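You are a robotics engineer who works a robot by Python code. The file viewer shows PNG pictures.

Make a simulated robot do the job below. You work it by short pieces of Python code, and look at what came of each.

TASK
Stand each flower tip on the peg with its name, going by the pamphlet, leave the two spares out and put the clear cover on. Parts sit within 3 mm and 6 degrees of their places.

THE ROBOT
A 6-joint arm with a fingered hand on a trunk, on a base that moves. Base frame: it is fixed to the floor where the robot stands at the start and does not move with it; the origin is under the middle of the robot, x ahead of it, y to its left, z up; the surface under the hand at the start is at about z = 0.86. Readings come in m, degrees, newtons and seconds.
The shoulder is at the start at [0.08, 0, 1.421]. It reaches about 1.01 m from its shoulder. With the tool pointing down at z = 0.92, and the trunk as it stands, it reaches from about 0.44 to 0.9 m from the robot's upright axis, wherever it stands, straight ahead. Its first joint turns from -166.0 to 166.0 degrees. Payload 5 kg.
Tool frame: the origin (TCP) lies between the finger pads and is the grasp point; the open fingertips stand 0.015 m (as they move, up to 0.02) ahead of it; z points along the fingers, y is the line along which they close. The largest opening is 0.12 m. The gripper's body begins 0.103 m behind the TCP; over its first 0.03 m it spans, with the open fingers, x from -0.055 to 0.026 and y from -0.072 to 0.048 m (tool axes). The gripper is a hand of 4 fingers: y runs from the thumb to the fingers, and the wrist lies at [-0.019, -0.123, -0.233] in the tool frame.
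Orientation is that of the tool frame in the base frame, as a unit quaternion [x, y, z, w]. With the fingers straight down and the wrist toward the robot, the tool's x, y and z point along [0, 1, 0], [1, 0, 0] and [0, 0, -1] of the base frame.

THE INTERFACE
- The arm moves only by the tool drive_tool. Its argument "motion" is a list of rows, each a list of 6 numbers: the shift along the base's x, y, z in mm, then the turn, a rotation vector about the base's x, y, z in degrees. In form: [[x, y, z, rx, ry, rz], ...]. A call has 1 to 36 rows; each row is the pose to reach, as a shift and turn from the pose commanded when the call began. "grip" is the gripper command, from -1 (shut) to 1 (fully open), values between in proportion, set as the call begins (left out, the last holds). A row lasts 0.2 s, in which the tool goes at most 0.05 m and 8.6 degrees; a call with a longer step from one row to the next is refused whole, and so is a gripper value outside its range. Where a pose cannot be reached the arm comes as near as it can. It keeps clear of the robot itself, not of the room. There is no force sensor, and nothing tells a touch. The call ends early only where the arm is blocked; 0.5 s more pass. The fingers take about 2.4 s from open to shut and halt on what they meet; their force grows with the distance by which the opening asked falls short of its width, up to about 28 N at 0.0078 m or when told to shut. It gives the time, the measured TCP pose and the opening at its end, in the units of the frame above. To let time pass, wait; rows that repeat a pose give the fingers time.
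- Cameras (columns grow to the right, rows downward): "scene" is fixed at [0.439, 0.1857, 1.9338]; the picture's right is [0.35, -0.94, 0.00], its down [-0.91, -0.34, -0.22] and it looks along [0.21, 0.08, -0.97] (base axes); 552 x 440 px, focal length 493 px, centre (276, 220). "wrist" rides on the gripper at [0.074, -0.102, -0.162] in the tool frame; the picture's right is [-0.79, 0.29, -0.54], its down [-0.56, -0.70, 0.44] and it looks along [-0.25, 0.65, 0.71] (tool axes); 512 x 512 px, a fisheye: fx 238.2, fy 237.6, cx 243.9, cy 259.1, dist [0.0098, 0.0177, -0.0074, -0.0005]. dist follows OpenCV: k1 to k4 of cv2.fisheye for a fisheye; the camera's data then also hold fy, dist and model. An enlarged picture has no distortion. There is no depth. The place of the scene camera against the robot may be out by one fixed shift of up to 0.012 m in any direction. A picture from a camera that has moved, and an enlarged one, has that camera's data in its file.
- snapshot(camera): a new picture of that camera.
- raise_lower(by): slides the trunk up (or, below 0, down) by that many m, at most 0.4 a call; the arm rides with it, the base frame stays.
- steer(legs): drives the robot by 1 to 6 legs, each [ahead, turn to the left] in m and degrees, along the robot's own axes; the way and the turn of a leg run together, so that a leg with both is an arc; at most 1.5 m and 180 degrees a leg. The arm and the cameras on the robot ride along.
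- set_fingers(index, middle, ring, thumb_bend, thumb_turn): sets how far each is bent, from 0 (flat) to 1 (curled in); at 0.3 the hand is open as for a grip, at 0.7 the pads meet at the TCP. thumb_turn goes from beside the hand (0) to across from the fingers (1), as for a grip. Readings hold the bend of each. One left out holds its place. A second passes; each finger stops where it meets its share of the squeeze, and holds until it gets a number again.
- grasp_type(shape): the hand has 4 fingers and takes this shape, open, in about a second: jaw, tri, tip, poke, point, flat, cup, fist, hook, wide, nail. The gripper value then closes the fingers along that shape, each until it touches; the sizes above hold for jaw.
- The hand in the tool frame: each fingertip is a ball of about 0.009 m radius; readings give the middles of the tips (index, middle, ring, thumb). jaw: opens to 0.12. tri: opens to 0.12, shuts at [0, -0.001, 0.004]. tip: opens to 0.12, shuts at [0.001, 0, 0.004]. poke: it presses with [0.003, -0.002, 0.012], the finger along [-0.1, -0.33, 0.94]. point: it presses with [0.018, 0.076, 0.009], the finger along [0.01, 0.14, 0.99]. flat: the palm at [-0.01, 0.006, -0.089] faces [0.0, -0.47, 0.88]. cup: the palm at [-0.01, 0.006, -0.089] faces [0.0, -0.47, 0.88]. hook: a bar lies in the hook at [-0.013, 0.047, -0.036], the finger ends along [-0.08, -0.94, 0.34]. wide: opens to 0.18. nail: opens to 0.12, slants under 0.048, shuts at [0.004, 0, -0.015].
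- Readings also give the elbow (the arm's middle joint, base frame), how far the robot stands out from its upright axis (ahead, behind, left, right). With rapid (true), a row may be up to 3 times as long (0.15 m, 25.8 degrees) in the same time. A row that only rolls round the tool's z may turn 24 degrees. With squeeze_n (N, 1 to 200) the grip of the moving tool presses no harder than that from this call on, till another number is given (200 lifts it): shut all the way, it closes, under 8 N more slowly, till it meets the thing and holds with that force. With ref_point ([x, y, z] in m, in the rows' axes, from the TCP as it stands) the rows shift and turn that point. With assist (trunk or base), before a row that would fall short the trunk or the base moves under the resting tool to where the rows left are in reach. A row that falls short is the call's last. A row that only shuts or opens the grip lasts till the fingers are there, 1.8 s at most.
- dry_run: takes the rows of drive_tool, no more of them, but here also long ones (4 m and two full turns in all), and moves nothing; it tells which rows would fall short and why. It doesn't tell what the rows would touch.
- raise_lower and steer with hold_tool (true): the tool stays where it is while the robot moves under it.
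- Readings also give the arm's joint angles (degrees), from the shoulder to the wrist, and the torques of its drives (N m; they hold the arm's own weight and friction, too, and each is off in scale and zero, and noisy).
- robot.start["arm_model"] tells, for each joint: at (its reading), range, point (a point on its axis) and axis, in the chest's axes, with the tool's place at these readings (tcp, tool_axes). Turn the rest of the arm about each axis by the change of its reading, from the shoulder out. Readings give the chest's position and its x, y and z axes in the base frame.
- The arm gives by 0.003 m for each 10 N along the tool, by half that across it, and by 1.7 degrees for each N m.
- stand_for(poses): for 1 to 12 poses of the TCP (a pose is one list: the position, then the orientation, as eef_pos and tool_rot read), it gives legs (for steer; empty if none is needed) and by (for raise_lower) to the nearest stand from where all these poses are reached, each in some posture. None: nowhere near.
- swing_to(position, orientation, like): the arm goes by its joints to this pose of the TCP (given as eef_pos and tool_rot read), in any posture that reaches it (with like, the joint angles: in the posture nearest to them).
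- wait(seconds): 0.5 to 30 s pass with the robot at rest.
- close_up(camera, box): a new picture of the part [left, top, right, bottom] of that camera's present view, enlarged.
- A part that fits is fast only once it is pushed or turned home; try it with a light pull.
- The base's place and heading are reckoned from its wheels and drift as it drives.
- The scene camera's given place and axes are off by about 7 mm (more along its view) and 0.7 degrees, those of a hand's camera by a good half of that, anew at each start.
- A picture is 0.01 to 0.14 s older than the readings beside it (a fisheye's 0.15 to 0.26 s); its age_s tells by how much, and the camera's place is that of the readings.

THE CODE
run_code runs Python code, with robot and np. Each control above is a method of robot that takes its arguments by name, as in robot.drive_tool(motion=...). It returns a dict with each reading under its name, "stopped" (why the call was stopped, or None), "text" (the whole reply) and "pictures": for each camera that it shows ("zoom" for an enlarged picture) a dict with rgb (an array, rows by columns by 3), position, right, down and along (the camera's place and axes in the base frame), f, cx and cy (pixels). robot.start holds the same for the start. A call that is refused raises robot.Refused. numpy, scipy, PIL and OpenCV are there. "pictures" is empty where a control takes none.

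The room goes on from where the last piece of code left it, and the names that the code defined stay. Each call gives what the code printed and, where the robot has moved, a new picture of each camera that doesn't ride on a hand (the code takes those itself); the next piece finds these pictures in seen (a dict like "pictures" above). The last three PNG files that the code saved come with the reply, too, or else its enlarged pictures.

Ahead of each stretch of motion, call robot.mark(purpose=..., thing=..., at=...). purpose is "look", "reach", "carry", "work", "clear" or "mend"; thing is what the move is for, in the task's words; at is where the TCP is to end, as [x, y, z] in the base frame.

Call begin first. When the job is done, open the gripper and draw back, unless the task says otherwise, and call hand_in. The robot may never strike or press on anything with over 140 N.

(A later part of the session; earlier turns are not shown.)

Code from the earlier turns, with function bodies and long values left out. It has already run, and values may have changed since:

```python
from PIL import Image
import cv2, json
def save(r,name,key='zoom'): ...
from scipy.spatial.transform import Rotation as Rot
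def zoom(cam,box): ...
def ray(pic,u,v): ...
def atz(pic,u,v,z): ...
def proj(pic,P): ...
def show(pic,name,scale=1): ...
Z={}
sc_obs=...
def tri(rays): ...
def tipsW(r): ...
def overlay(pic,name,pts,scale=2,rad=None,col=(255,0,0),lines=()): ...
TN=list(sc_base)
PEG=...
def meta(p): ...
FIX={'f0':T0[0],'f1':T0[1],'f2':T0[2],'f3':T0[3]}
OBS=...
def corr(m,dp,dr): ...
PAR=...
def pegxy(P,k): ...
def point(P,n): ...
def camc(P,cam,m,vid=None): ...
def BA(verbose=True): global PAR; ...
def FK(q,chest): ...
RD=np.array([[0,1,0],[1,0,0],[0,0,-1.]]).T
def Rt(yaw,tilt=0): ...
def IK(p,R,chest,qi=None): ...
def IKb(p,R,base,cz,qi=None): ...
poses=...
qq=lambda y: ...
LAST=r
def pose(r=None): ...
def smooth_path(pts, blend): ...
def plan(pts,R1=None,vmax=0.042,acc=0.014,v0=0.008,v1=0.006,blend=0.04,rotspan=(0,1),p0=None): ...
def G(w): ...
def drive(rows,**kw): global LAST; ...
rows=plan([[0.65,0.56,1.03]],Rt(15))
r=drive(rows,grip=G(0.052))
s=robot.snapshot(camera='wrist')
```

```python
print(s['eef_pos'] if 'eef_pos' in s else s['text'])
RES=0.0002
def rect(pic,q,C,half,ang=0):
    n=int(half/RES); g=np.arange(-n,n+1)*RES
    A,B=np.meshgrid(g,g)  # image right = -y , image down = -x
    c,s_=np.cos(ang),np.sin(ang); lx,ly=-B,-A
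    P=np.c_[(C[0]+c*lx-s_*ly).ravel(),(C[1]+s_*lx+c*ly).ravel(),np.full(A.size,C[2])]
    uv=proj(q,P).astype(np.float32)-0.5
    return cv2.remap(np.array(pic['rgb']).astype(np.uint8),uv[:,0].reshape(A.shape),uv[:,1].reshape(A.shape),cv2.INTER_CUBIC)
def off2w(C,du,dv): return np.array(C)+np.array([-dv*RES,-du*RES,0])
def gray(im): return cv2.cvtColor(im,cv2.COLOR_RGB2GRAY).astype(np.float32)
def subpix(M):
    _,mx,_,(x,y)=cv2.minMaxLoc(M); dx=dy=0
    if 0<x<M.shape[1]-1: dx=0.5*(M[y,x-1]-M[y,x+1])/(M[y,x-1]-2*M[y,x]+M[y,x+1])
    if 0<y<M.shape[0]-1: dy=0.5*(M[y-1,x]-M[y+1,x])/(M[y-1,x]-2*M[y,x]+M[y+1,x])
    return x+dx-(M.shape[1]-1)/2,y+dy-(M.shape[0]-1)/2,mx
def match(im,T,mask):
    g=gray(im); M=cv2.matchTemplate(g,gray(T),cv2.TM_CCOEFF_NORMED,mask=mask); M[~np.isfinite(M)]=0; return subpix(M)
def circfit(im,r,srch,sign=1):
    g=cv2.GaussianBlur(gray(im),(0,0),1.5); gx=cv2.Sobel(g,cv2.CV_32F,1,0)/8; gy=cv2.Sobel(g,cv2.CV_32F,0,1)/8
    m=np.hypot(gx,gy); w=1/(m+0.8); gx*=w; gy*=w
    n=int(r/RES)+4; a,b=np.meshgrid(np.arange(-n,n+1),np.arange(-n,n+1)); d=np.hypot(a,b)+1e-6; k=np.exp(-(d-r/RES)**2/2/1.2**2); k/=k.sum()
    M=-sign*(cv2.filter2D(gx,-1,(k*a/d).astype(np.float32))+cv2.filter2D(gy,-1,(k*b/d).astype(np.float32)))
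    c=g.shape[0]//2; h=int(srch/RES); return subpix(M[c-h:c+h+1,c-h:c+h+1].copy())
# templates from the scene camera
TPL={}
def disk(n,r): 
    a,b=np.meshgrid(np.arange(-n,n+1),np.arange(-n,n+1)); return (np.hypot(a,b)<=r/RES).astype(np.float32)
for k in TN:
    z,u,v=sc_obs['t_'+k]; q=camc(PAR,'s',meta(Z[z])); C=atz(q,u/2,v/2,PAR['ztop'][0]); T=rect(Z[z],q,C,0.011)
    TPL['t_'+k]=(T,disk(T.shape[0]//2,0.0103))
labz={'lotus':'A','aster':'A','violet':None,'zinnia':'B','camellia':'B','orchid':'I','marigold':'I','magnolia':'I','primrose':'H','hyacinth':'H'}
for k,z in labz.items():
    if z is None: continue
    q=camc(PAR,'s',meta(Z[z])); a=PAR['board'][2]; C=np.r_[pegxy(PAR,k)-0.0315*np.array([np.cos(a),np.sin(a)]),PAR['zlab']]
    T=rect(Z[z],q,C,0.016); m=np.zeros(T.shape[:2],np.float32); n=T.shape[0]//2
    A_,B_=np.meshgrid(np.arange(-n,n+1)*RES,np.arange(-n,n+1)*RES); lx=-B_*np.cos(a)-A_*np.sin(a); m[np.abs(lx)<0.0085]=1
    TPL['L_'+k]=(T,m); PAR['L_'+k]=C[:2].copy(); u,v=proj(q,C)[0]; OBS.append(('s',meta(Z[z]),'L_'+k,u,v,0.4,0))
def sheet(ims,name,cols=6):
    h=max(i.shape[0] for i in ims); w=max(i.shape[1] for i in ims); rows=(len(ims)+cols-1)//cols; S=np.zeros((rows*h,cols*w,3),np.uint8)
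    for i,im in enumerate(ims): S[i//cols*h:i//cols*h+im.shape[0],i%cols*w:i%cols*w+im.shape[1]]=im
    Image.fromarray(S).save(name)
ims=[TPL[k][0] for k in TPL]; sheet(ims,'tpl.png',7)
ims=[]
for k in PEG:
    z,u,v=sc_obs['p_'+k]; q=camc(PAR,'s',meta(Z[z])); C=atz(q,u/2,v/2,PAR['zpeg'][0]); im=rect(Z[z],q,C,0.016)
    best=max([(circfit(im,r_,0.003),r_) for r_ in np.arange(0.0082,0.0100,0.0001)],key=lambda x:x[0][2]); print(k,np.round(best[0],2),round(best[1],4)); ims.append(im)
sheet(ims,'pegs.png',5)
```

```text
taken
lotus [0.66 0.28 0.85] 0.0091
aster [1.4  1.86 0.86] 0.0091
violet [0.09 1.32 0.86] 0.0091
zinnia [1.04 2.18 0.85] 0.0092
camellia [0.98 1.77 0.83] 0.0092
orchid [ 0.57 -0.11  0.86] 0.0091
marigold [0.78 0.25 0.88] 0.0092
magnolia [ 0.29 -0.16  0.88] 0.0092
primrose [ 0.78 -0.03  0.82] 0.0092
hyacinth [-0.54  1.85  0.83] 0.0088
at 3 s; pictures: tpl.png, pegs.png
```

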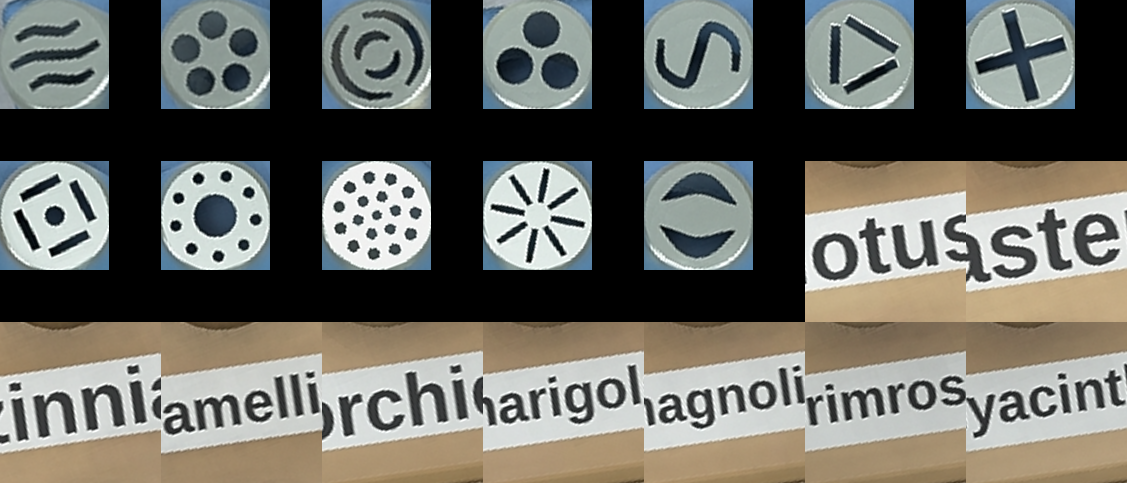

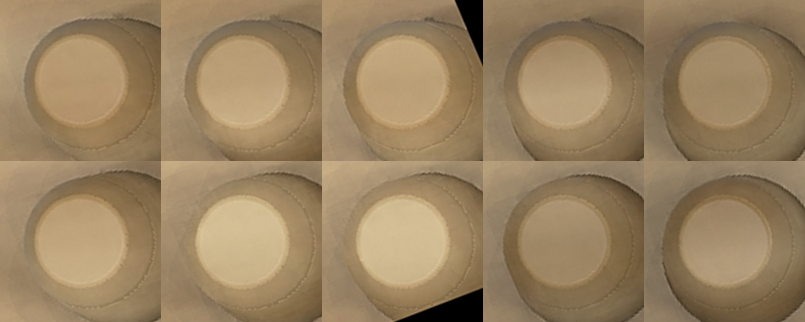

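```python
for i,o in enumerate(OBS):
    if o[0]=='s' and o[2][:2]=='p_':
        k=o[2][2:]; z=sc_obs[o[2]][0]; q=camc(PAR,'s',o[1]); C=atz(q,o[3],o[4],PAR['zpeg'][0]); du,dv,sc=circfit(rect(Z[z],q,C,0.016),0.0091,0.003)
        u,v=proj(q,off2w(C,du,dv))[0]; OBS[i]=('s',o[1],o[2],u,v,0.4,0)
GONE=set(); VIEWS={}
def wzoom(P,halfm=0.03,full=None):
    q=camc(PAR,'w',meta(full)); u,v=proj(q,P)[0]; d=np.linalg.norm(P-q['position']); h=max(halfm/d*238*1.2,20)
    if np.hypot(u-243.9,v-259.1)>265 or not(12<u<500 and 12<v<500): return None
    b=[max(0,u-h),max(0,v-h),min(512,u+h),min(512,v+h)]
    try: return zoom('wrist',[round(x) for x in b])
    except robot.Refused as e: return None
def measure(vid,names=None,srch=0.008,add=True,name='m.png',thr=0.72):
    full=robot.snapshot(camera='wrist')['pictures']['wrist']; VIEWS[vid]=full
    if names is None: names=[n for n in list(TPL)+['p_'+k for k in PEG] if n not in GONE]
    ims=[];new=[];txt=''
    for n in names:
        P=point(PAR,n); dv=full['position']-P
        if dv[2]/np.linalg.norm(dv)<0.5: continue
        z=wzoom(P,0.02+srch,full)
        if z is None: continue
        q=camc(PAR,'w',meta(z))
        if n[:2]=='p_':
            im=rect(z,q,P,0.012+srch); du,dv,sc=circfit(im,0.0091,srch); ok=sc>0.5
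        else:
            T,m=TPL[n]; im=rect(z,q,P,(T.shape[0]//2)*RES+srch+1e-6); du,dv,sc=match(im,T,m); ok=sc>thr
        if ok:
            c=im.shape[0]//2; cv2.circle(im,(int(round(c+du)),int(round(c+dv))),int(0.0091/RES if n[0]=='p' else 0.011/RES),(255,0,0),1); ims.append(cv2.resize(im,(160,160)))
            Q=off2w(P,du,dv); u,v=proj(q,Q)[0]; pxmm=np.linalg.norm(proj(q,Q+[0.001,0,0])-proj(q,Q))/2+np.linalg.norm(proj(q,Q+[0,0.001,0])-proj(q,Q))/2
            new.append(('w',meta(z),n,u,v,0.25*pxmm*max(1,np.linalg.norm(full['position']-P)/0.35),vid)); txt+=f'{n}({(Q-P)[0]*1000:.1f},{(Q-P)[1]*1000:.1f};{sc:.2f}) '
    print(txt)
    if ims and name: sheet(ims,name,7)
    if add: OBS.extend(new)
    return new
new=measure(1); sd=BA()
```

```text
t_lotus(1.5,0.9;0.96) t_violet(0.9,0.4;0.96) t_camellia(0.2,0.3;0.90) t_primrose(0.5,-0.6;0.97) L_lotus(-0.5,0.1;0.97) L_aster(-0.4,0.0;0.98) L_zinnia(-0.1,-0.4;0.98) L_camellia(0.1,-0.4;0.98) L_orchid(-0.7,-0.1;0.97) L_marigold(-0.6,-0.2;0.94) L_magnolia(-0.4,-0.2;0.97) p_lotus(-0.8,-0.1;0.76) p_aster(-0.9,-0.1;0.80) p_violet(-0.4,-0.3;0.82) p_zinnia(-0.6,-0.7;0.83) p_camellia(-0.3,-0.9;0.83) p_orchid(-0.7,-0.1;0.84) p_marigold(-0.8,-0.0;0.80) p_magnolia(-0.3,-0.1;0.80) p_primrose(-0.2,-0.2;0.80) 
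cost 24.6 n 102
s_p [-0.0044  0.0042 -0.0088] [2.4 2.2 2.8]
s_r [-0.0013  0.0071 -0.0104] [2.  2.3 3.2]
w_p [-0.0014 -0.0048  0.0078] [0.7 0.7 1.3]
w_r [-0.0031 -0.0042  0.0012] [2.5 2.2 2.6]
ztop [0.9184] [1.5]
zmat [0.8741] [1.6]
zpeg [0.9238] [1.4]
zlab [0.8997] [1.4]
board [0.5503 0.4382 0.1458 0.07   0.0541] [1.1 0.8 3.3 0.2 0.2]
xy_lotus [0.7865 0.6125] [1.5 1. ]
xy_violet [0.7257 0.5699] [1.3 0.9]
xy_camellia [0.6579 0.5576] [1.2 0.8]
xy_magnolia [0.8574 0.1364] [2.4 1.8]
xy_anemone [0.787  0.1665] [2.1 1.7]
xy_zinnia [0.8284 0.0706] [2.5 2. ]
xy_jasmine [0.7019 0.1497] [2.  1.6]
xy_primrose [0.6265 0.2474] [1.6 1.3]
xy_marigold [0.6119 0.1261] [1.9 1.7]
xy_hyacinth [0.5233 0.1606] [1.7 1.6]
xy_aster [0.5607 0.0608] [2.  1.9]
xy_orchid [0.7345 0.0891] [2.2 1.8]
v0 [ 0.0001 -0.0002  0.      0.0019  0.0001  0.0002] [0.5 0.5 0.5 1.5 1.4 1.3]
v1 [-0.0001  0.0001  0.0001 -0.0022 -0.0004 -0.0001] [0.5 0.5 0.5 1.6 1.4 1.3]
at 3 s; pictures: m.png
```

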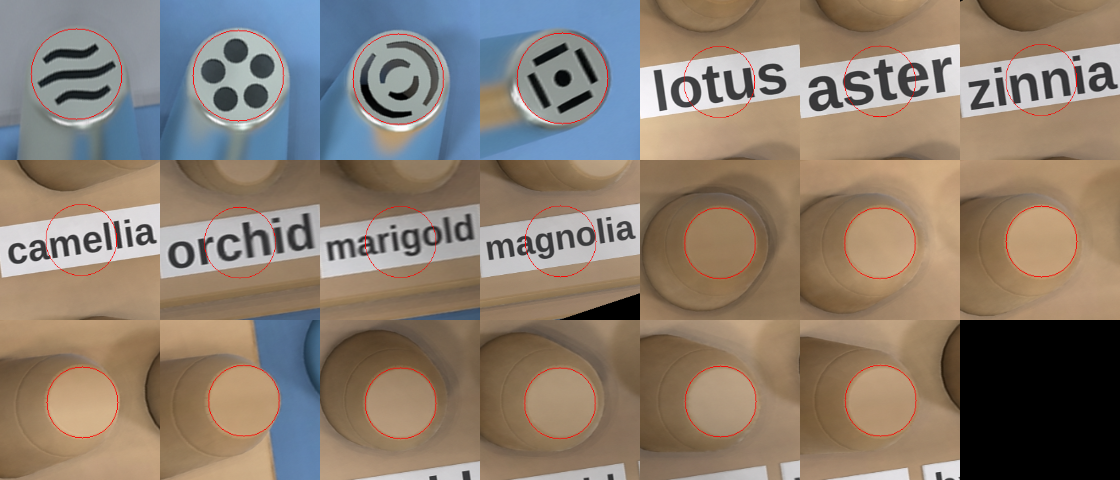

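```python
robot.mark(purpose='reach',thing='lotus tip',at=[0.787,0.613,0.909])
r=robot.steer(legs=[[0,58],[0.165,0]],hold_tool=True); LAST=r; print(r['text'])
new=measure(2,add=False,srch=0.012)
```

```text
t: 15.6
eef_pos: [0.648, 0.5591, 1.0279]
tool_rot: [0.607, 0.795, 0.0, -0.002]
width: 0.0512
shape: tri
bend: [0.53, 0.53, 0.95, 0.53, 1.0]
fingertips: [[0.0119, 0.0352, 0.0047], [-0.0112, 0.0353, 0.0041], [-0.0335, -0.0078, -0.0645], [0.0002, -0.0363, 0.0037]]
joint angles: [22.7, 27.0, 0.0, 102.4, -12.2, -94.2, 16.2]
joint torques: [0.45, 23.35, 0.21, 10.67, -0.22, 1.32, 0.37]
elbow: [0.3019, 0.3397, 1.075]
trunk travel left (down, up): [-0.7, 0.14]
robot x, y, heading: [0.0865, 0.1424, 59.0]
stands out: [0.713, 0.296, 0.338, 0.338]
chest position: [0.0846, 0.1404, 1.42]
chest axes: [[0.5166, 0.8562, 0.0004], [-0.8562, 0.5166, 0.0001], [-0.0001, -0.0004, 1.0]]
t_lotus(-1.8,0.8;0.97) t_violet(-1.8,0.6;0.97) t_camellia(-2.0,0.3;0.91) t_primrose(-1.0,-0.5;0.97) L_lotus(-2.2,-0.1;0.98) L_aster(-2.0,-0.1;0.97) L_zinnia(-1.6,-0.4;0.98) L_camellia(-1.4,-0.5;0.98) L_orchid(-2.3,-0.4;0.96) L_marigold(-2.1,-0.4;0.95) p_lotus(-2.2,0.0;0.76) p_aster(-2.0,-0.0;0.82) p_violet(-1.7,-0.0;0.82) p_zinnia(-1.7,-0.3;0.81) p_camellia(-1.3,-0.6;0.85) p_orchid(-2.4,-0.3;0.83) p_marigold(-2.3,-0.1;0.78) p_magnolia(-1.9,-0.3;0.84) p_primrose(-1.6,-0.2;0.79)
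at 16 s; pictures: scene, m.png
```

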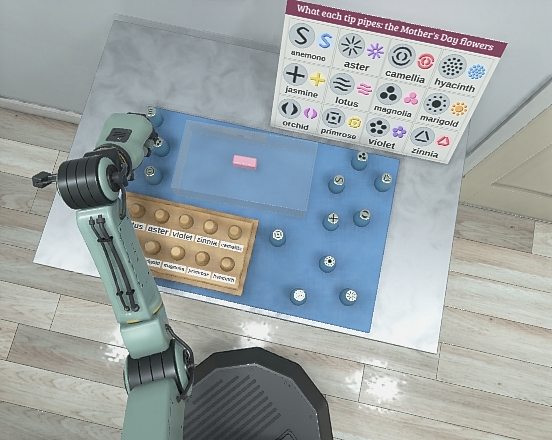

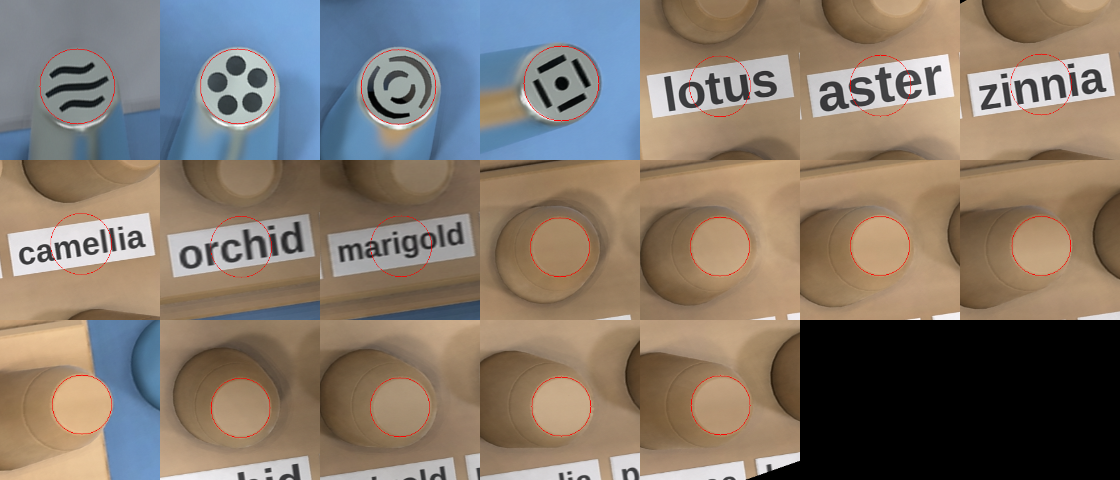

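```python
PAR['odo']=np.zeros(3)
def odo(P,x,vec=False):
    R=Rot.from_euler('z',P['odo'][2]).as_matrix(); c=np.array([0.6,0.45,0])
    return R@x if vec else c+R@(x-c)+np.r_[P['odo'][:2],0]
def camc(P,cam,m,vid=None):
    q=corr(m,P[cam+'_p'],P[cam+'_r'])
    if cam=='w' and ('v%s'%vid) in P:
        e=P['v%s'%vid]; q=corr(q,e[:3],e[3:])
    if cam=='w' and vid in (0,1):
        q['position']=odo(P,q['position'])
        for a in('right','down','along'): q[a]=odo(P,q[a],True)
    return q
_point=point
def point(P,n):
    if n in FIX: return odo(P,FIX[n])
    return _point(P,n)
OBS.extend(new); sd=BA()
Z['c1']=zoom('scene',[165,108,257,181]); Z['c2']=zoom('scene',[165,150,257,223]); Z['c3']=zoom('scene',[240,125,332,198]);Z['c4']=zoom('scene',[240,160,332,233])
for k in('c1','c2','c3'): show(Z[k],k+'.png',2)
```

```text
cost 27.4 n 121
s_p [-0.0051  0.0053 -0.0086] [2.5 2.3 2.8]
s_r [-0.0015  0.0066 -0.0132] [1.9 2.2 3.6]
w_p [-0.0014 -0.0048  0.008 ] [0.7 0.7 1.3]
w_r [-0.0036 -0.0044  0.0014] [2.3 2.1 2.5]
ztop [0.9186] [1.4]
zmat [0.8743] [1.5]
zpeg [0.924] [1.3]
zlab [0.8999] [1.4]
board [0.5481 0.4384 0.1487 0.0699 0.0541] [1.3 1.  3.7 0.2 0.2]
xy_lotus [0.7837 0.6133] [1.5 1.1]
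xy_violet [0.7231 0.5706] [1.3 1. ]
xy_camellia [0.6554 0.5581] [1.3 0.9]
xy_magnolia [0.8559 0.1378] [2.5 1.9]
xy_anemone [0.7855 0.1676] [2.2 1.7]
xy_zinnia [0.8271 0.0719] [2.6 2. ]
xy_jasmine [0.7005 0.1506] [2.1 1.7]
xy_primrose [0.6248 0.248 ] [1.8 1.4]
xy_marigold [0.6106 0.1268] [2.1 1.7]
xy_hyacinth [0.522 0.161] [2.  1.7]
xy_aster [0.5597 0.0614] [2.3 1.9]
xy_orchid [0.7333 0.0901] [2.4 1.9]
v0 [ 0.0001 -0.0002  0.      0.0023  0.0004  0.    ] [0.5 0.5 0.5 1.4 1.3 1.3]
v1 [-0.      0.     -0.0001 -0.0021 -0.0003 -0.0002] [0.4 0.4 0.4 1.4 1.3 1.2]
odo [-0.0021  0.0003  0.003 ] [0.9 0.8 2.2]
v2 [-0.0001  0.0001  0.0002 -0.0004 -0.0004  0.0003] [0.5 0.5 0.4 1.5 1.5 1.5]
at 16 s; pictures: c1.png, c2.png, c3.png
```

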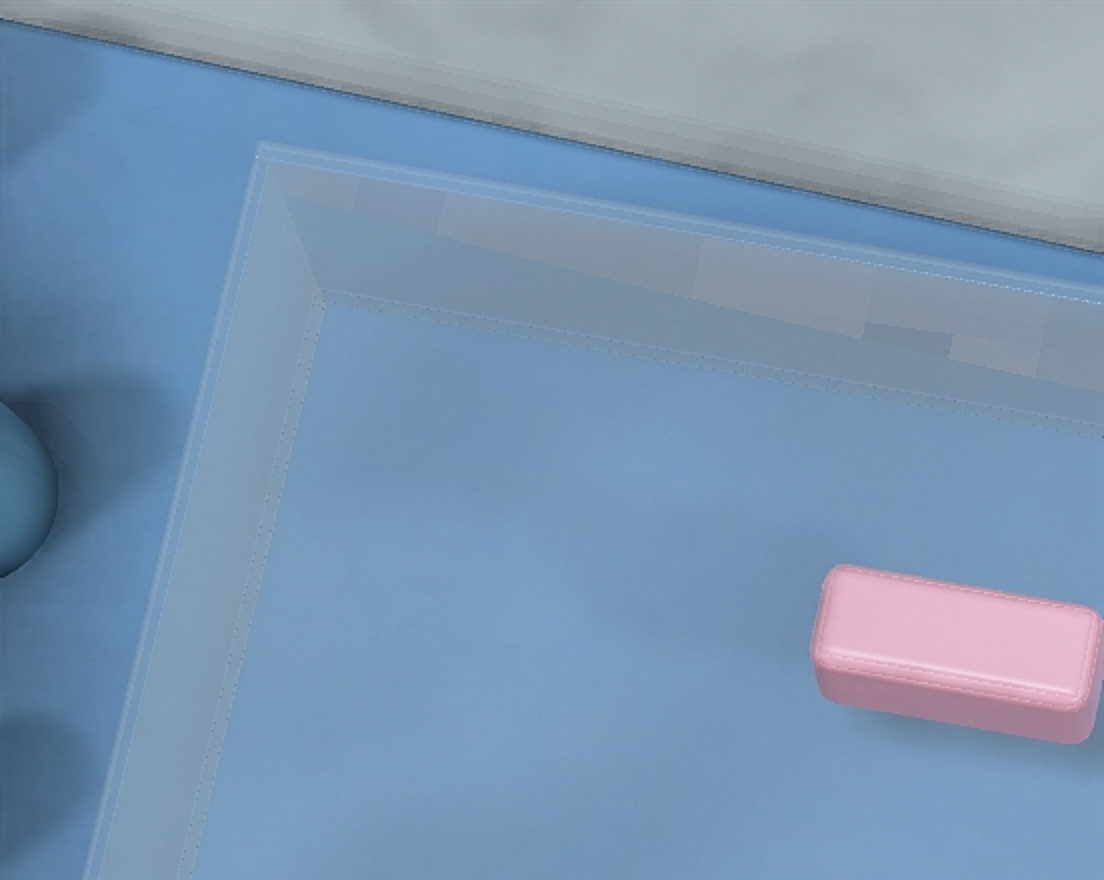

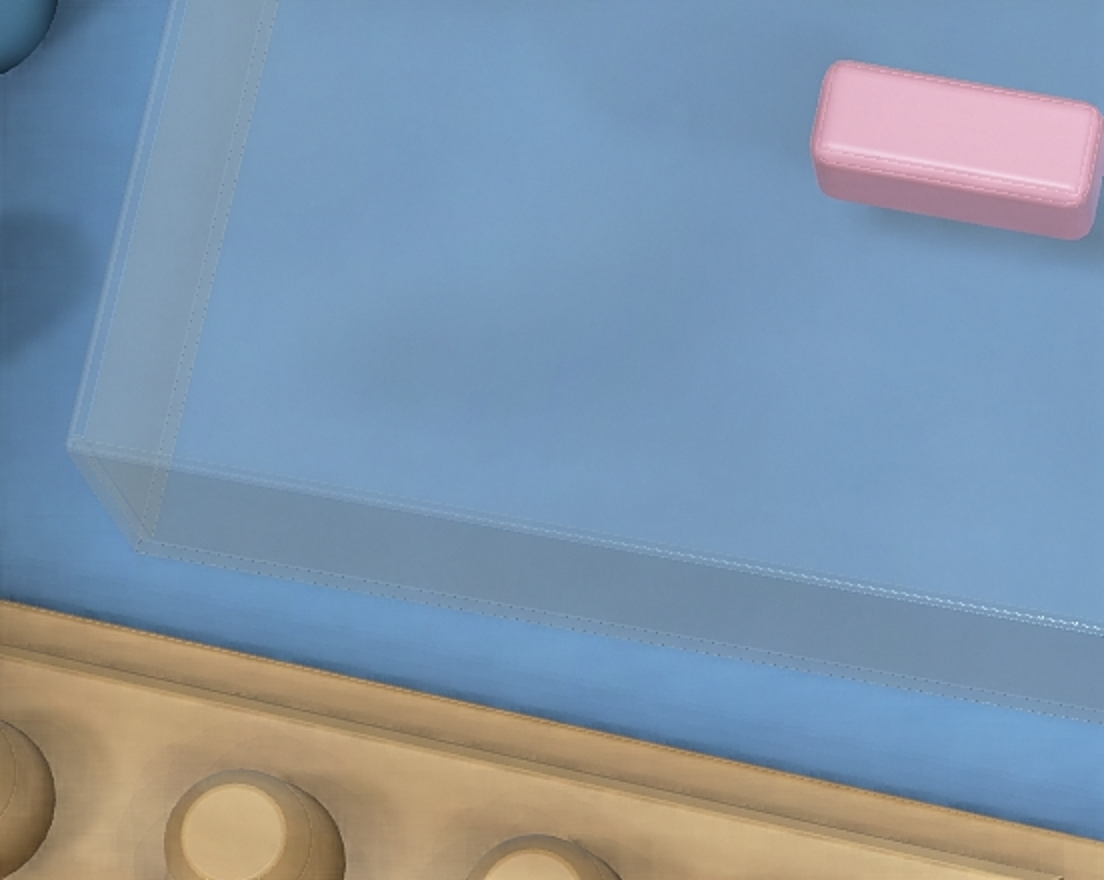

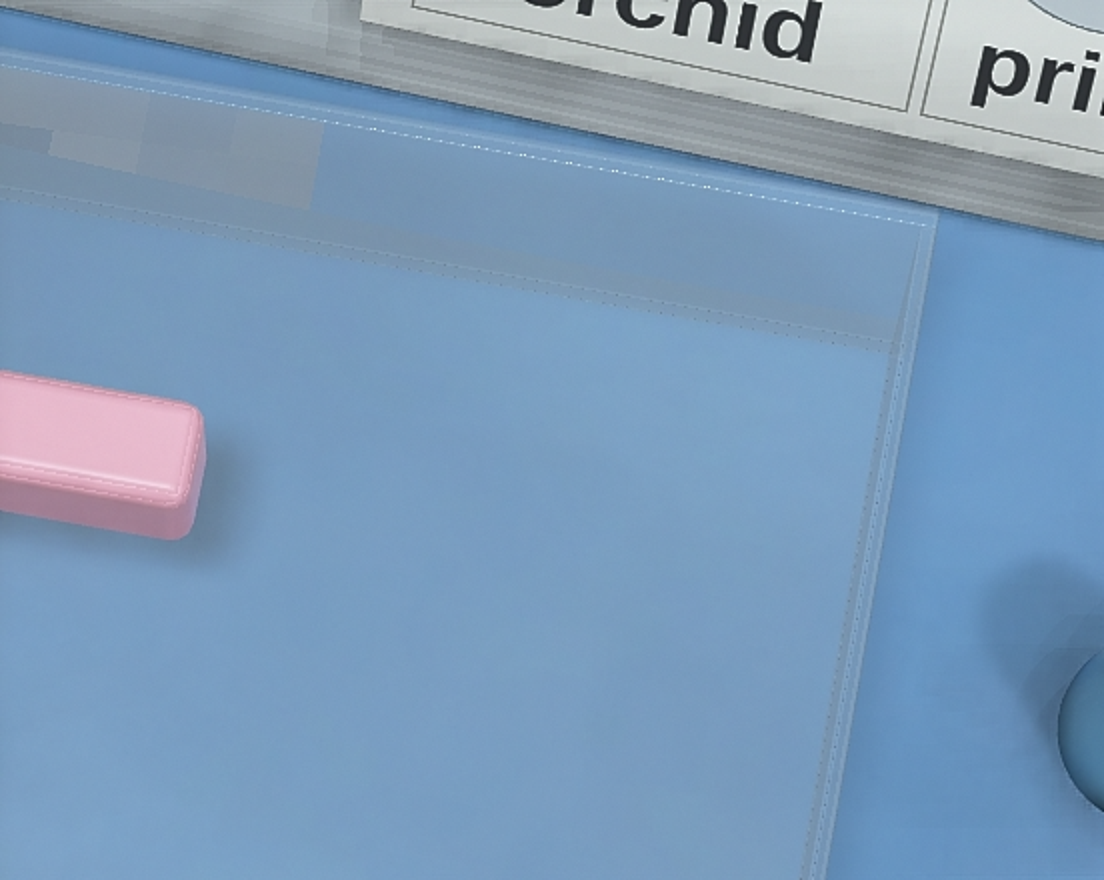

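```python
def S(z,u,v,h): return atz(camc(PAR,'s',meta(Z[z])),u/2,v/2,h)
zm=PAR['zmat'][0]
cor={'FL':(('c2',68,446),('c2',137,552)),'BL':(('c1',258,142),('c1',312,289)),'FR':(('E',498,254),('E',473,343)),'BR':(('c3',938,209),('c3',903,343))}
def vert(t,b,zb):
    B=S(*b,zb); hs=np.arange(zb,zb+0.15,0.0005); d=[np.linalg.norm(S(*t,h)[:2]-B[:2]) for h in hs]; i=np.argmin(d); return B,hs[i],d[i]
CB={}
for k,(t,b) in cor.items():
    B,h,d=vert(t,b,zm); CB[k]=B; print(k,B.round(4),round(h,4),round(d,4))
print('len',np.linalg.norm(CB['FL']-CB['FR']),np.linalg.norm(CB['BL']-CB['BR']),'wid',np.linalg.norm(CB['FL']-CB['BL']),np.linalg.norm(CB['FR']-CB['BR']),'centre',np.mean(list(CB.values()),0))
d=CB['FL']-CB['FR'];print('yaw',np.degrees(np.arctan2(-d[0],d[1])));d=CB['BL']-CB['BR'];print(np.degrees(np.arctan2(-d[0],d[1])))
cc=np.mean(list(CB.values()),0)
for h in (0.965,0.97,0.975,0.98): print(h,S('c1',958,633,h).round(4),'w',np.linalg.norm(S('c1',965,582,h)-S('c1',952,685,h)).round(4),'l',np.linalg.norm(S('c1',819,612,h)-S('c1',1099,656,h)).round(4))
qs=camc(PAR,'s',meta(robot.start['pictures']['scene']))
for uv in [(270,126),(448,165)]: print('pamphlet foot',[atz(qs,*uv,h).round(3) for h in (0.865,0.88)])
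for uv in [(287,0),(508,43)]: print('pamphlet top',[atz(qs,*uv,h).round(3) for h in (1.0,1.1,1.15,1.2)])
# board: raised step (foot) and outer corners
for n,a in {'stepBL':('A',331,124),'stepBR':('B',944,218),'stepFR':('H',813,666),'stepFL':('I',152,553),'outBL':('A',308,76),'outBR':('B',1008,186),'outFR':('H',858,739),'outFL':('I',98,603)}.items(): print(n,S(*a,0.892).round(4))
```

```text
FL [0.6334 0.4945 0.8743] 0.9418 0.0006
BL [0.786  0.5246 0.8743] 0.9408 0.0008
FR [0.6884 0.2089 0.8743] 0.9423 0.0001
BR [0.8408 0.2389 0.8743] 0.9423 0.0004
len 0.2907689083760888 0.2908967047563269 wid 0.15555781570595437 0.1553208350114966 centre [0.73714187 0.36672879 0.87427064]
yaw 10.905709111999565
10.859140844519736
0.965 [0.7377 0.3662 0.965 ] w 0.019 l 0.0494
0.97 [0.7361 0.3653 0.97  ] w 0.0189 l 0.0492
0.975 [0.7345 0.3644 0.975 ] w 0.0188 l 0.0489
0.98 [0.733  0.3635 0.98  ] w 0.0187 l 0.0486
pamphlet foot [array([0.87 , 0.361, 0.865]), array([0.864, 0.359, 0.88 ])]
pamphlet foot [array([ 0.929, -0.056,  0.865]), array([ 0.922, -0.052,  0.88 ])]
pamphlet top [array([1.103, 0.412, 1.   ]), array([1.031, 0.388, 1.1  ]), array([0.996, 0.376, 1.15 ]), array([0.96 , 0.364, 1.2  ])]
pamphlet top [array([ 1.178, -0.066,  1.   ]), array([ 1.098, -0.039,  1.1  ]), array([ 1.059, -0.026,  1.15 ]), array([ 1.019, -0.012,  1.2  ])]
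stepBL [0.5926 0.59   0.892 ]
stepBR [0.6345 0.3082 0.892 ]
stepFR [0.487  0.2857 0.892 ]
stepFL [0.4448 0.568  0.892 ]
outBL [0.5994 0.5978 0.892 ]
outBR [0.6443 0.2995 0.892 ]
outFR [0.478  0.2736 0.892 ]
outFL [0.4333 0.5731 0.892 ]
at 16 s; pictures: none, as the robot has not moved
```

```python
YAW=8.5
def graspxy(xy,yaw,off=(0.0003,0.001)):
    R=Rt(yaw); return np.array(xy)-(R@np.array([off[0],off[1],0]))[:2]
ZG=lambda: PAR['ztop'][0]-0.011
g=graspxy(PAR['xy_lotus'],YAW)
robot.mark(purpose='reach',thing='lotus tip',at=[*g,ZG()])
r=drive(plan([[*g,0.985],[*g,0.945]],Rt(YAW),blend=0.04,rotspan=(0,0.8)))
new=measure(3); sd=BA()
show(VIEWS[3],'w.png',2)
```

```text
rows 8 t 17.7 pos [0.7818, 0.6135, 0.9461] rot [ 0.08 -0.08  8.76] w 0.0512 stopped None chest z 1.42
t_lotus(-0.7,1.6;0.91) t_violet(0.1,2.6;0.94) t_camellia(0.1,2.8;0.94) 
cost 32.3 n 124
s_p [-0.0045  0.0044 -0.0106] [2.5 2.2 2.5]
s_r [-0.0018  0.0068 -0.0154] [1.8 2.2 3.1]
w_p [-0.0012 -0.0048  0.0081] [0.7 0.7 1.3]
w_r [-0.0028 -0.0057 -0.0005] [2.1 2.  2.3]
ztop [0.9174] [1.2]
zmat [0.8729] [1.4]
zpeg [0.923] [1.2]
zlab [0.8988] [1.2]
board [0.5485 0.4383 0.1509 0.0702 0.0542] [1.2 1.  3.1 0.2 0.1]
xy_lotus [0.7843 0.6141] [1.2 0.9]
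xy_violet [0.7238 0.5712] [1.1 0.9]
xy_camellia [0.6558 0.5585] [1.1 0.8]
xy_magnolia [0.8579 0.1374] [2.  1.6]
xy_anemone [0.7873 0.1671] [1.9 1.5]
xy_zinnia [0.8292 0.0712] [2.1 1.8]
xy_jasmine [0.702  0.1499] [1.8 1.5]
xy_primrose [0.6258 0.2475] [1.5 1.3]
xy_marigold [0.6119 0.1258] [1.8 1.6]
xy_hyacinth [0.5229 0.16  ] [1.8 1.5]
xy_aster [0.5609 0.0601] [2.  1.7]
xy_orchid [0.735  0.0893] [2.  1.7]
v0 [ 0.0002 -0.0001 -0.0002  0.002   0.0004  0.0002] [0.5 0.5 0.5 1.4 1.3 1.3]
v1 [-0.0002 -0.      0.0002 -0.0018 -0.0005  0.0002] [0.4 0.4 0.4 1.4 1.3 1.2]
odo [-0.0023  0.0006  0.0029] [0.9 0.8 2.1]
v2 [-0.0005 -0.      0.0004 -0.0003 -0.0009  0.0009] [0.5 0.4 0.4 1.3 1.4 1.4]
v3 [ 0.0005  0.     -0.0002 -0.0001  0.0006 -0.0014] [0.5 0.4 0.4 1.6 1.6 1.7]
at 18 s; pictures: scene, m.png, w.png
```

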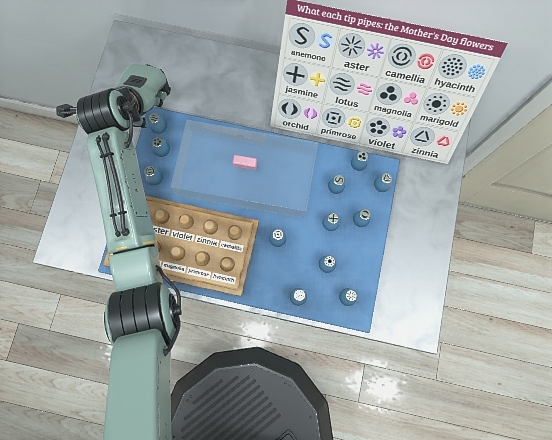

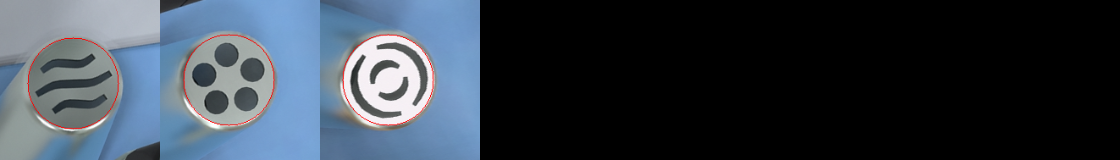

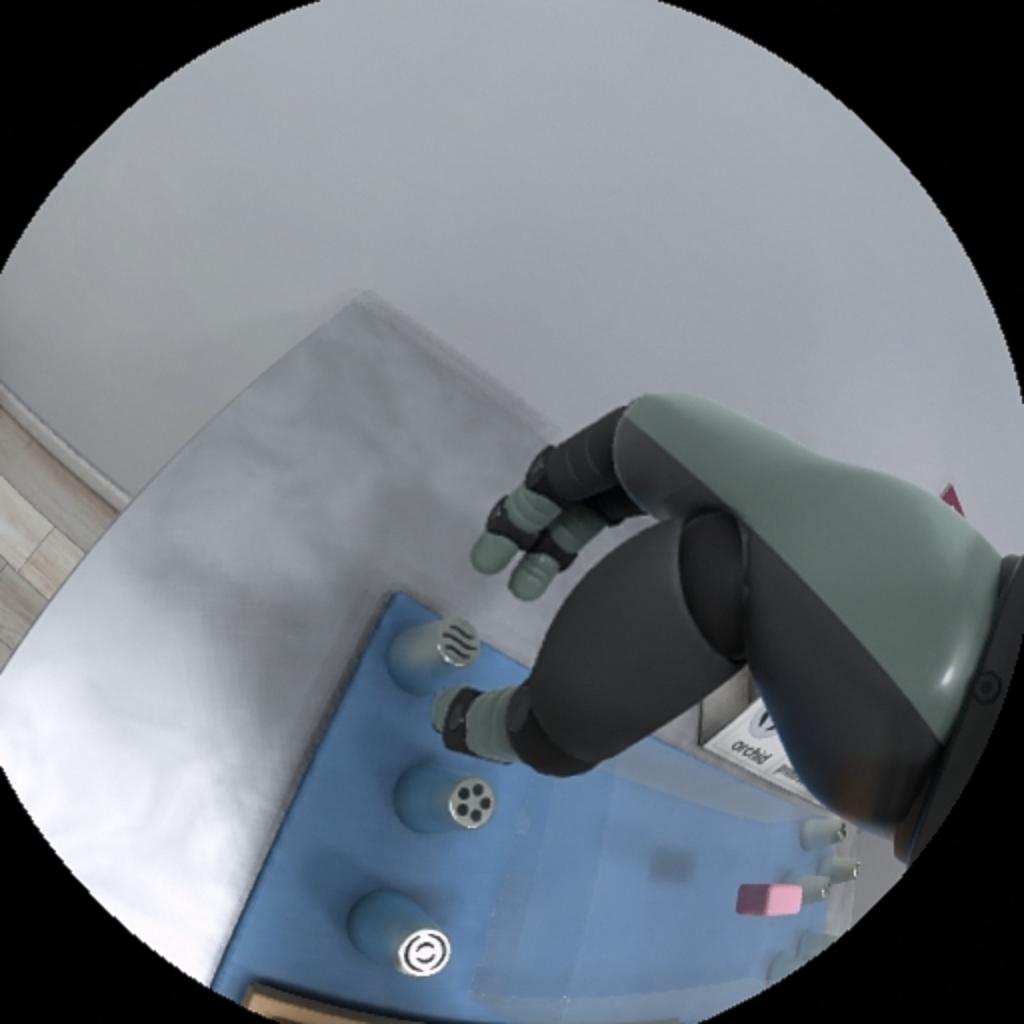

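```python
new=measure(3,add=False,name=None)
def ovw(name,pts,box,rad=0.009,lines=(),scale=2):
    z=zoom('wrist',box); q=camc(PAR,'w',meta(z)); q['rgb']=z['rgb']; overlay(q,name,pts,rad=rad,lines=lines,scale=scale); return z
T=tipsW(LAST)
z=ovw('o.png',T[[0,1,3]],[185,255,315,385])
```

```text
t_lotus(-0.5,0.6;0.90) t_violet(-0.0,1.1;0.94) t_camellia(-0.2,1.2;0.95)
at 18 s; pictures: o.png
```

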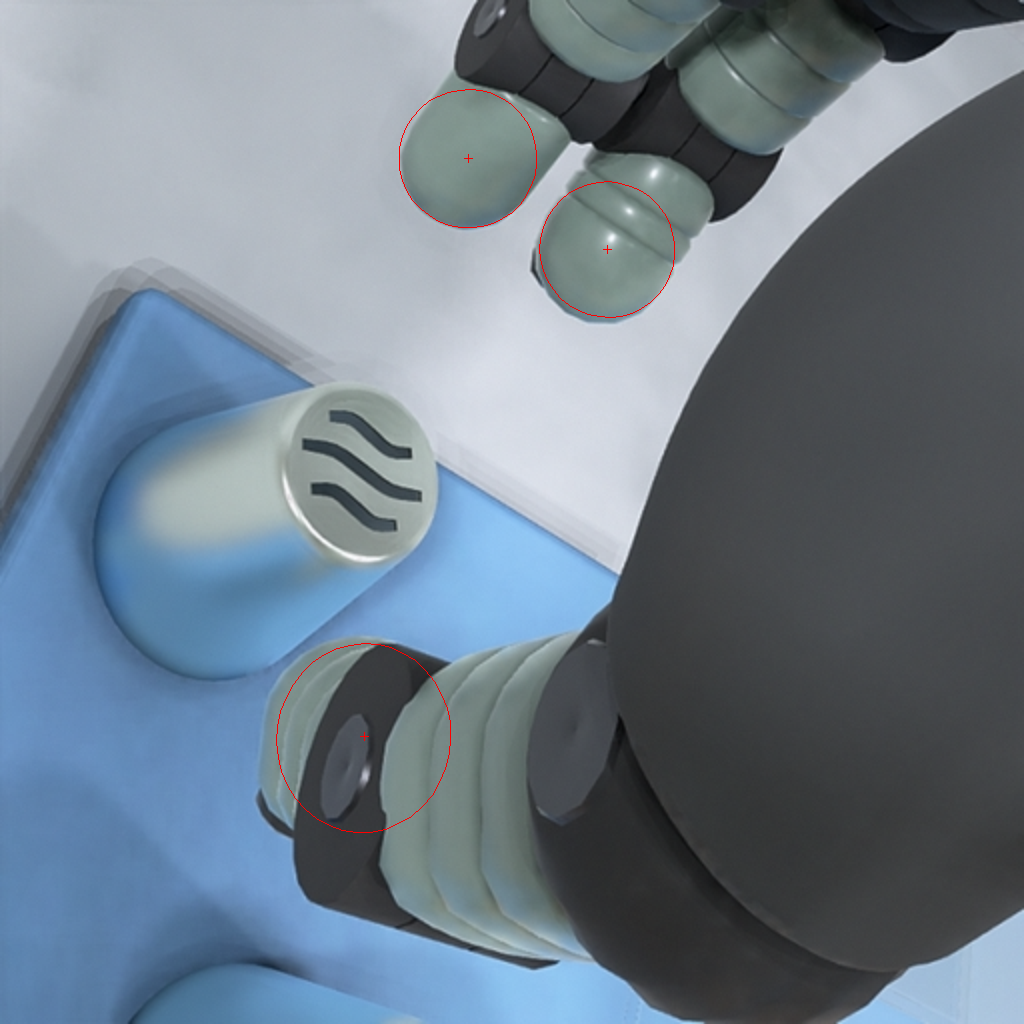

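```python
def local(new,n):
    o=[x for x in new if x[2]==n][0]; return atz(camc(PAR,'w',o[1]),o[3],o[4],point(PAR,n)[2])
xy=local(new,'t_lotus')[:2]; g=graspxy(xy,YAW); print(xy,g)
r=drive(plan([[*g,0.930],[*g,ZG()]],Rt(YAW),blend=0.008,vmax=0.016,v1=0.005))
r=drive([[0]*6],grip=-1,squeeze_n=8); print(r['fingertips'],r['bend'])
z=ovw('o.png',tipsW(LAST)[[0,1,3]],[185,255,315,385])
```

```text
[0.78380096 0.6146339 ] [0.78285629 0.61418938]
rows 4 t 18.9 pos [0.784, 0.6163, 0.904] rot [0.24 0.08 8.28] w 0.0512 stopped None chest z 1.42
rows 1 t 21.4 pos [0.7838, 0.6162, 0.9039] rot [0.24 0.08 8.28] w 0.0002 stopped None chest z 1.42
[[0.0109, 0.0051, 0.0042], [-0.011, 0.004, 0.0037], [-0.034, -0.0083, -0.0682], [0.0004, -0.0075, 0.0028]] [0.71, 0.71, 0.96, 0.7, 1.0]
at 21 s; pictures: scene, o.png
```

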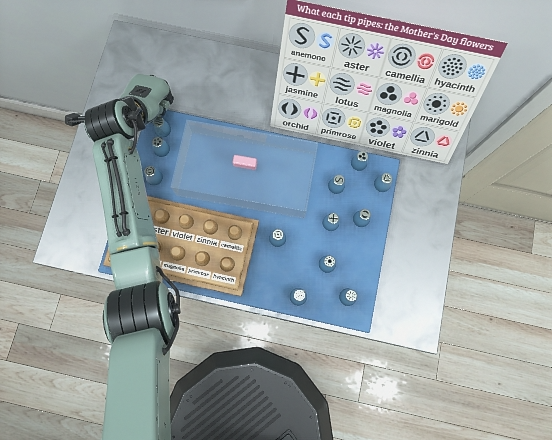

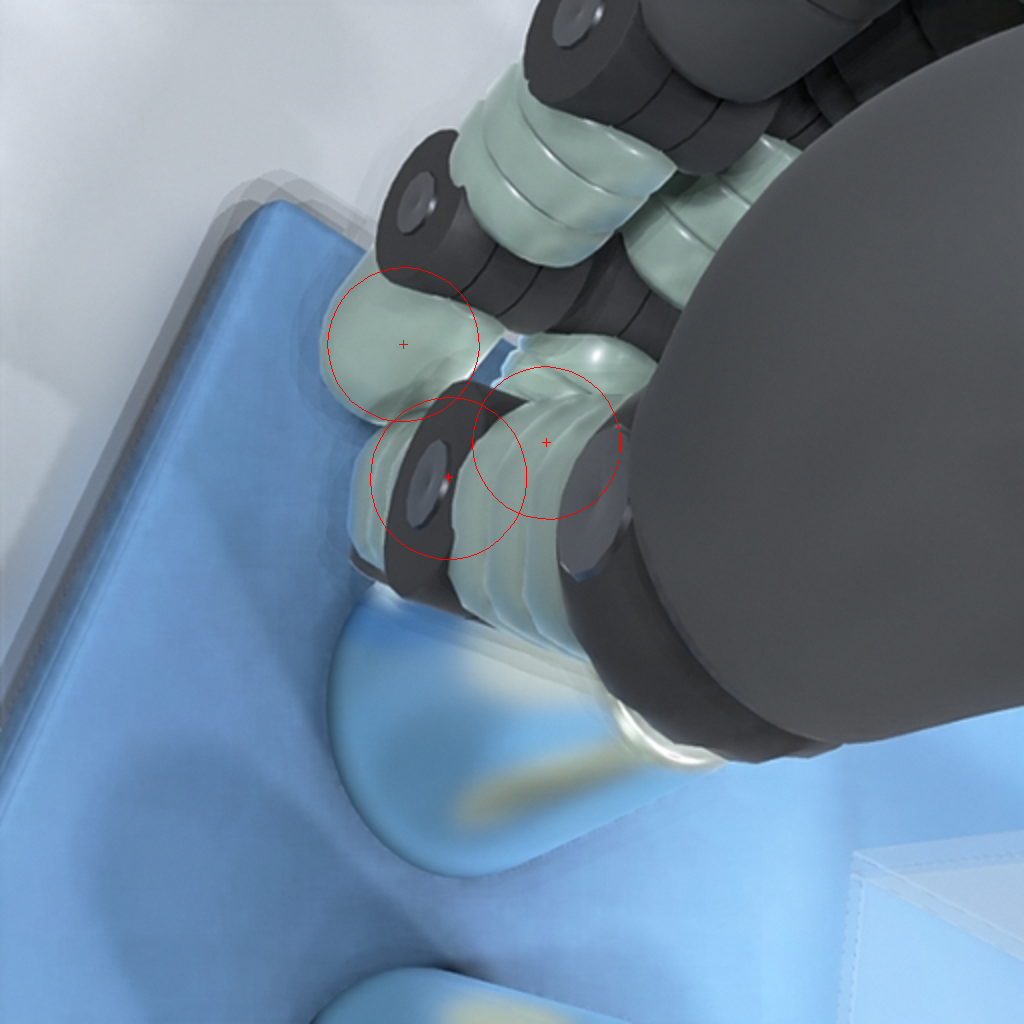

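```python
z=zoom('scene',[115,85,207,158]); show(z,'a.png',2)
full=robot.snapshot(camera='wrist')['pictures']['wrist']; show(full,'w.png',2)
z2=zoom('wrist',[200,290,330,420]); show(z2,'b.png',2)
print(LAST['text'])
```

```text
t: 21.4
eef_pos: [0.7838, 0.6162, 0.9039]
tool_rot: [0.654, 0.756, 0.001, -0.002]
width: 0.0002
shape: tri
bend: [0.71, 0.71, 0.96, 0.7, 1.0]
fingertips: [[0.0109, 0.0051, 0.0042], [-0.011, 0.004, 0.0037], [-0.034, -0.0083, -0.0682], [0.0004, -0.0075, 0.0028]]
joint angles: [24.4, 44.1, 0.0, 49.4, -17.8, -60.5, 30.5]
joint torques: [0.19, 30.31, 0.25, 12.03, -0.45, 1.12, 0.39]
elbow: [0.3786, 0.3828, 1.1534]
joints allow a turn about the tool's z of: [30.0, -60.0]
trunk travel left (down, up): [-0.7, 0.14]
robot x, y, heading: [0.0865, 0.1424, 59.0]
stands out: [0.818, 0.296, 0.338, 0.42]
chest position: [0.0849, 0.1409, 1.42]
chest axes: [[0.5166, 0.8562, -0.0001], [-0.8562, 0.5166, 0.0001], [0.0001, 0.0, 1.0]]
at 21 s; pictures: a.png, w.png, b.png
```

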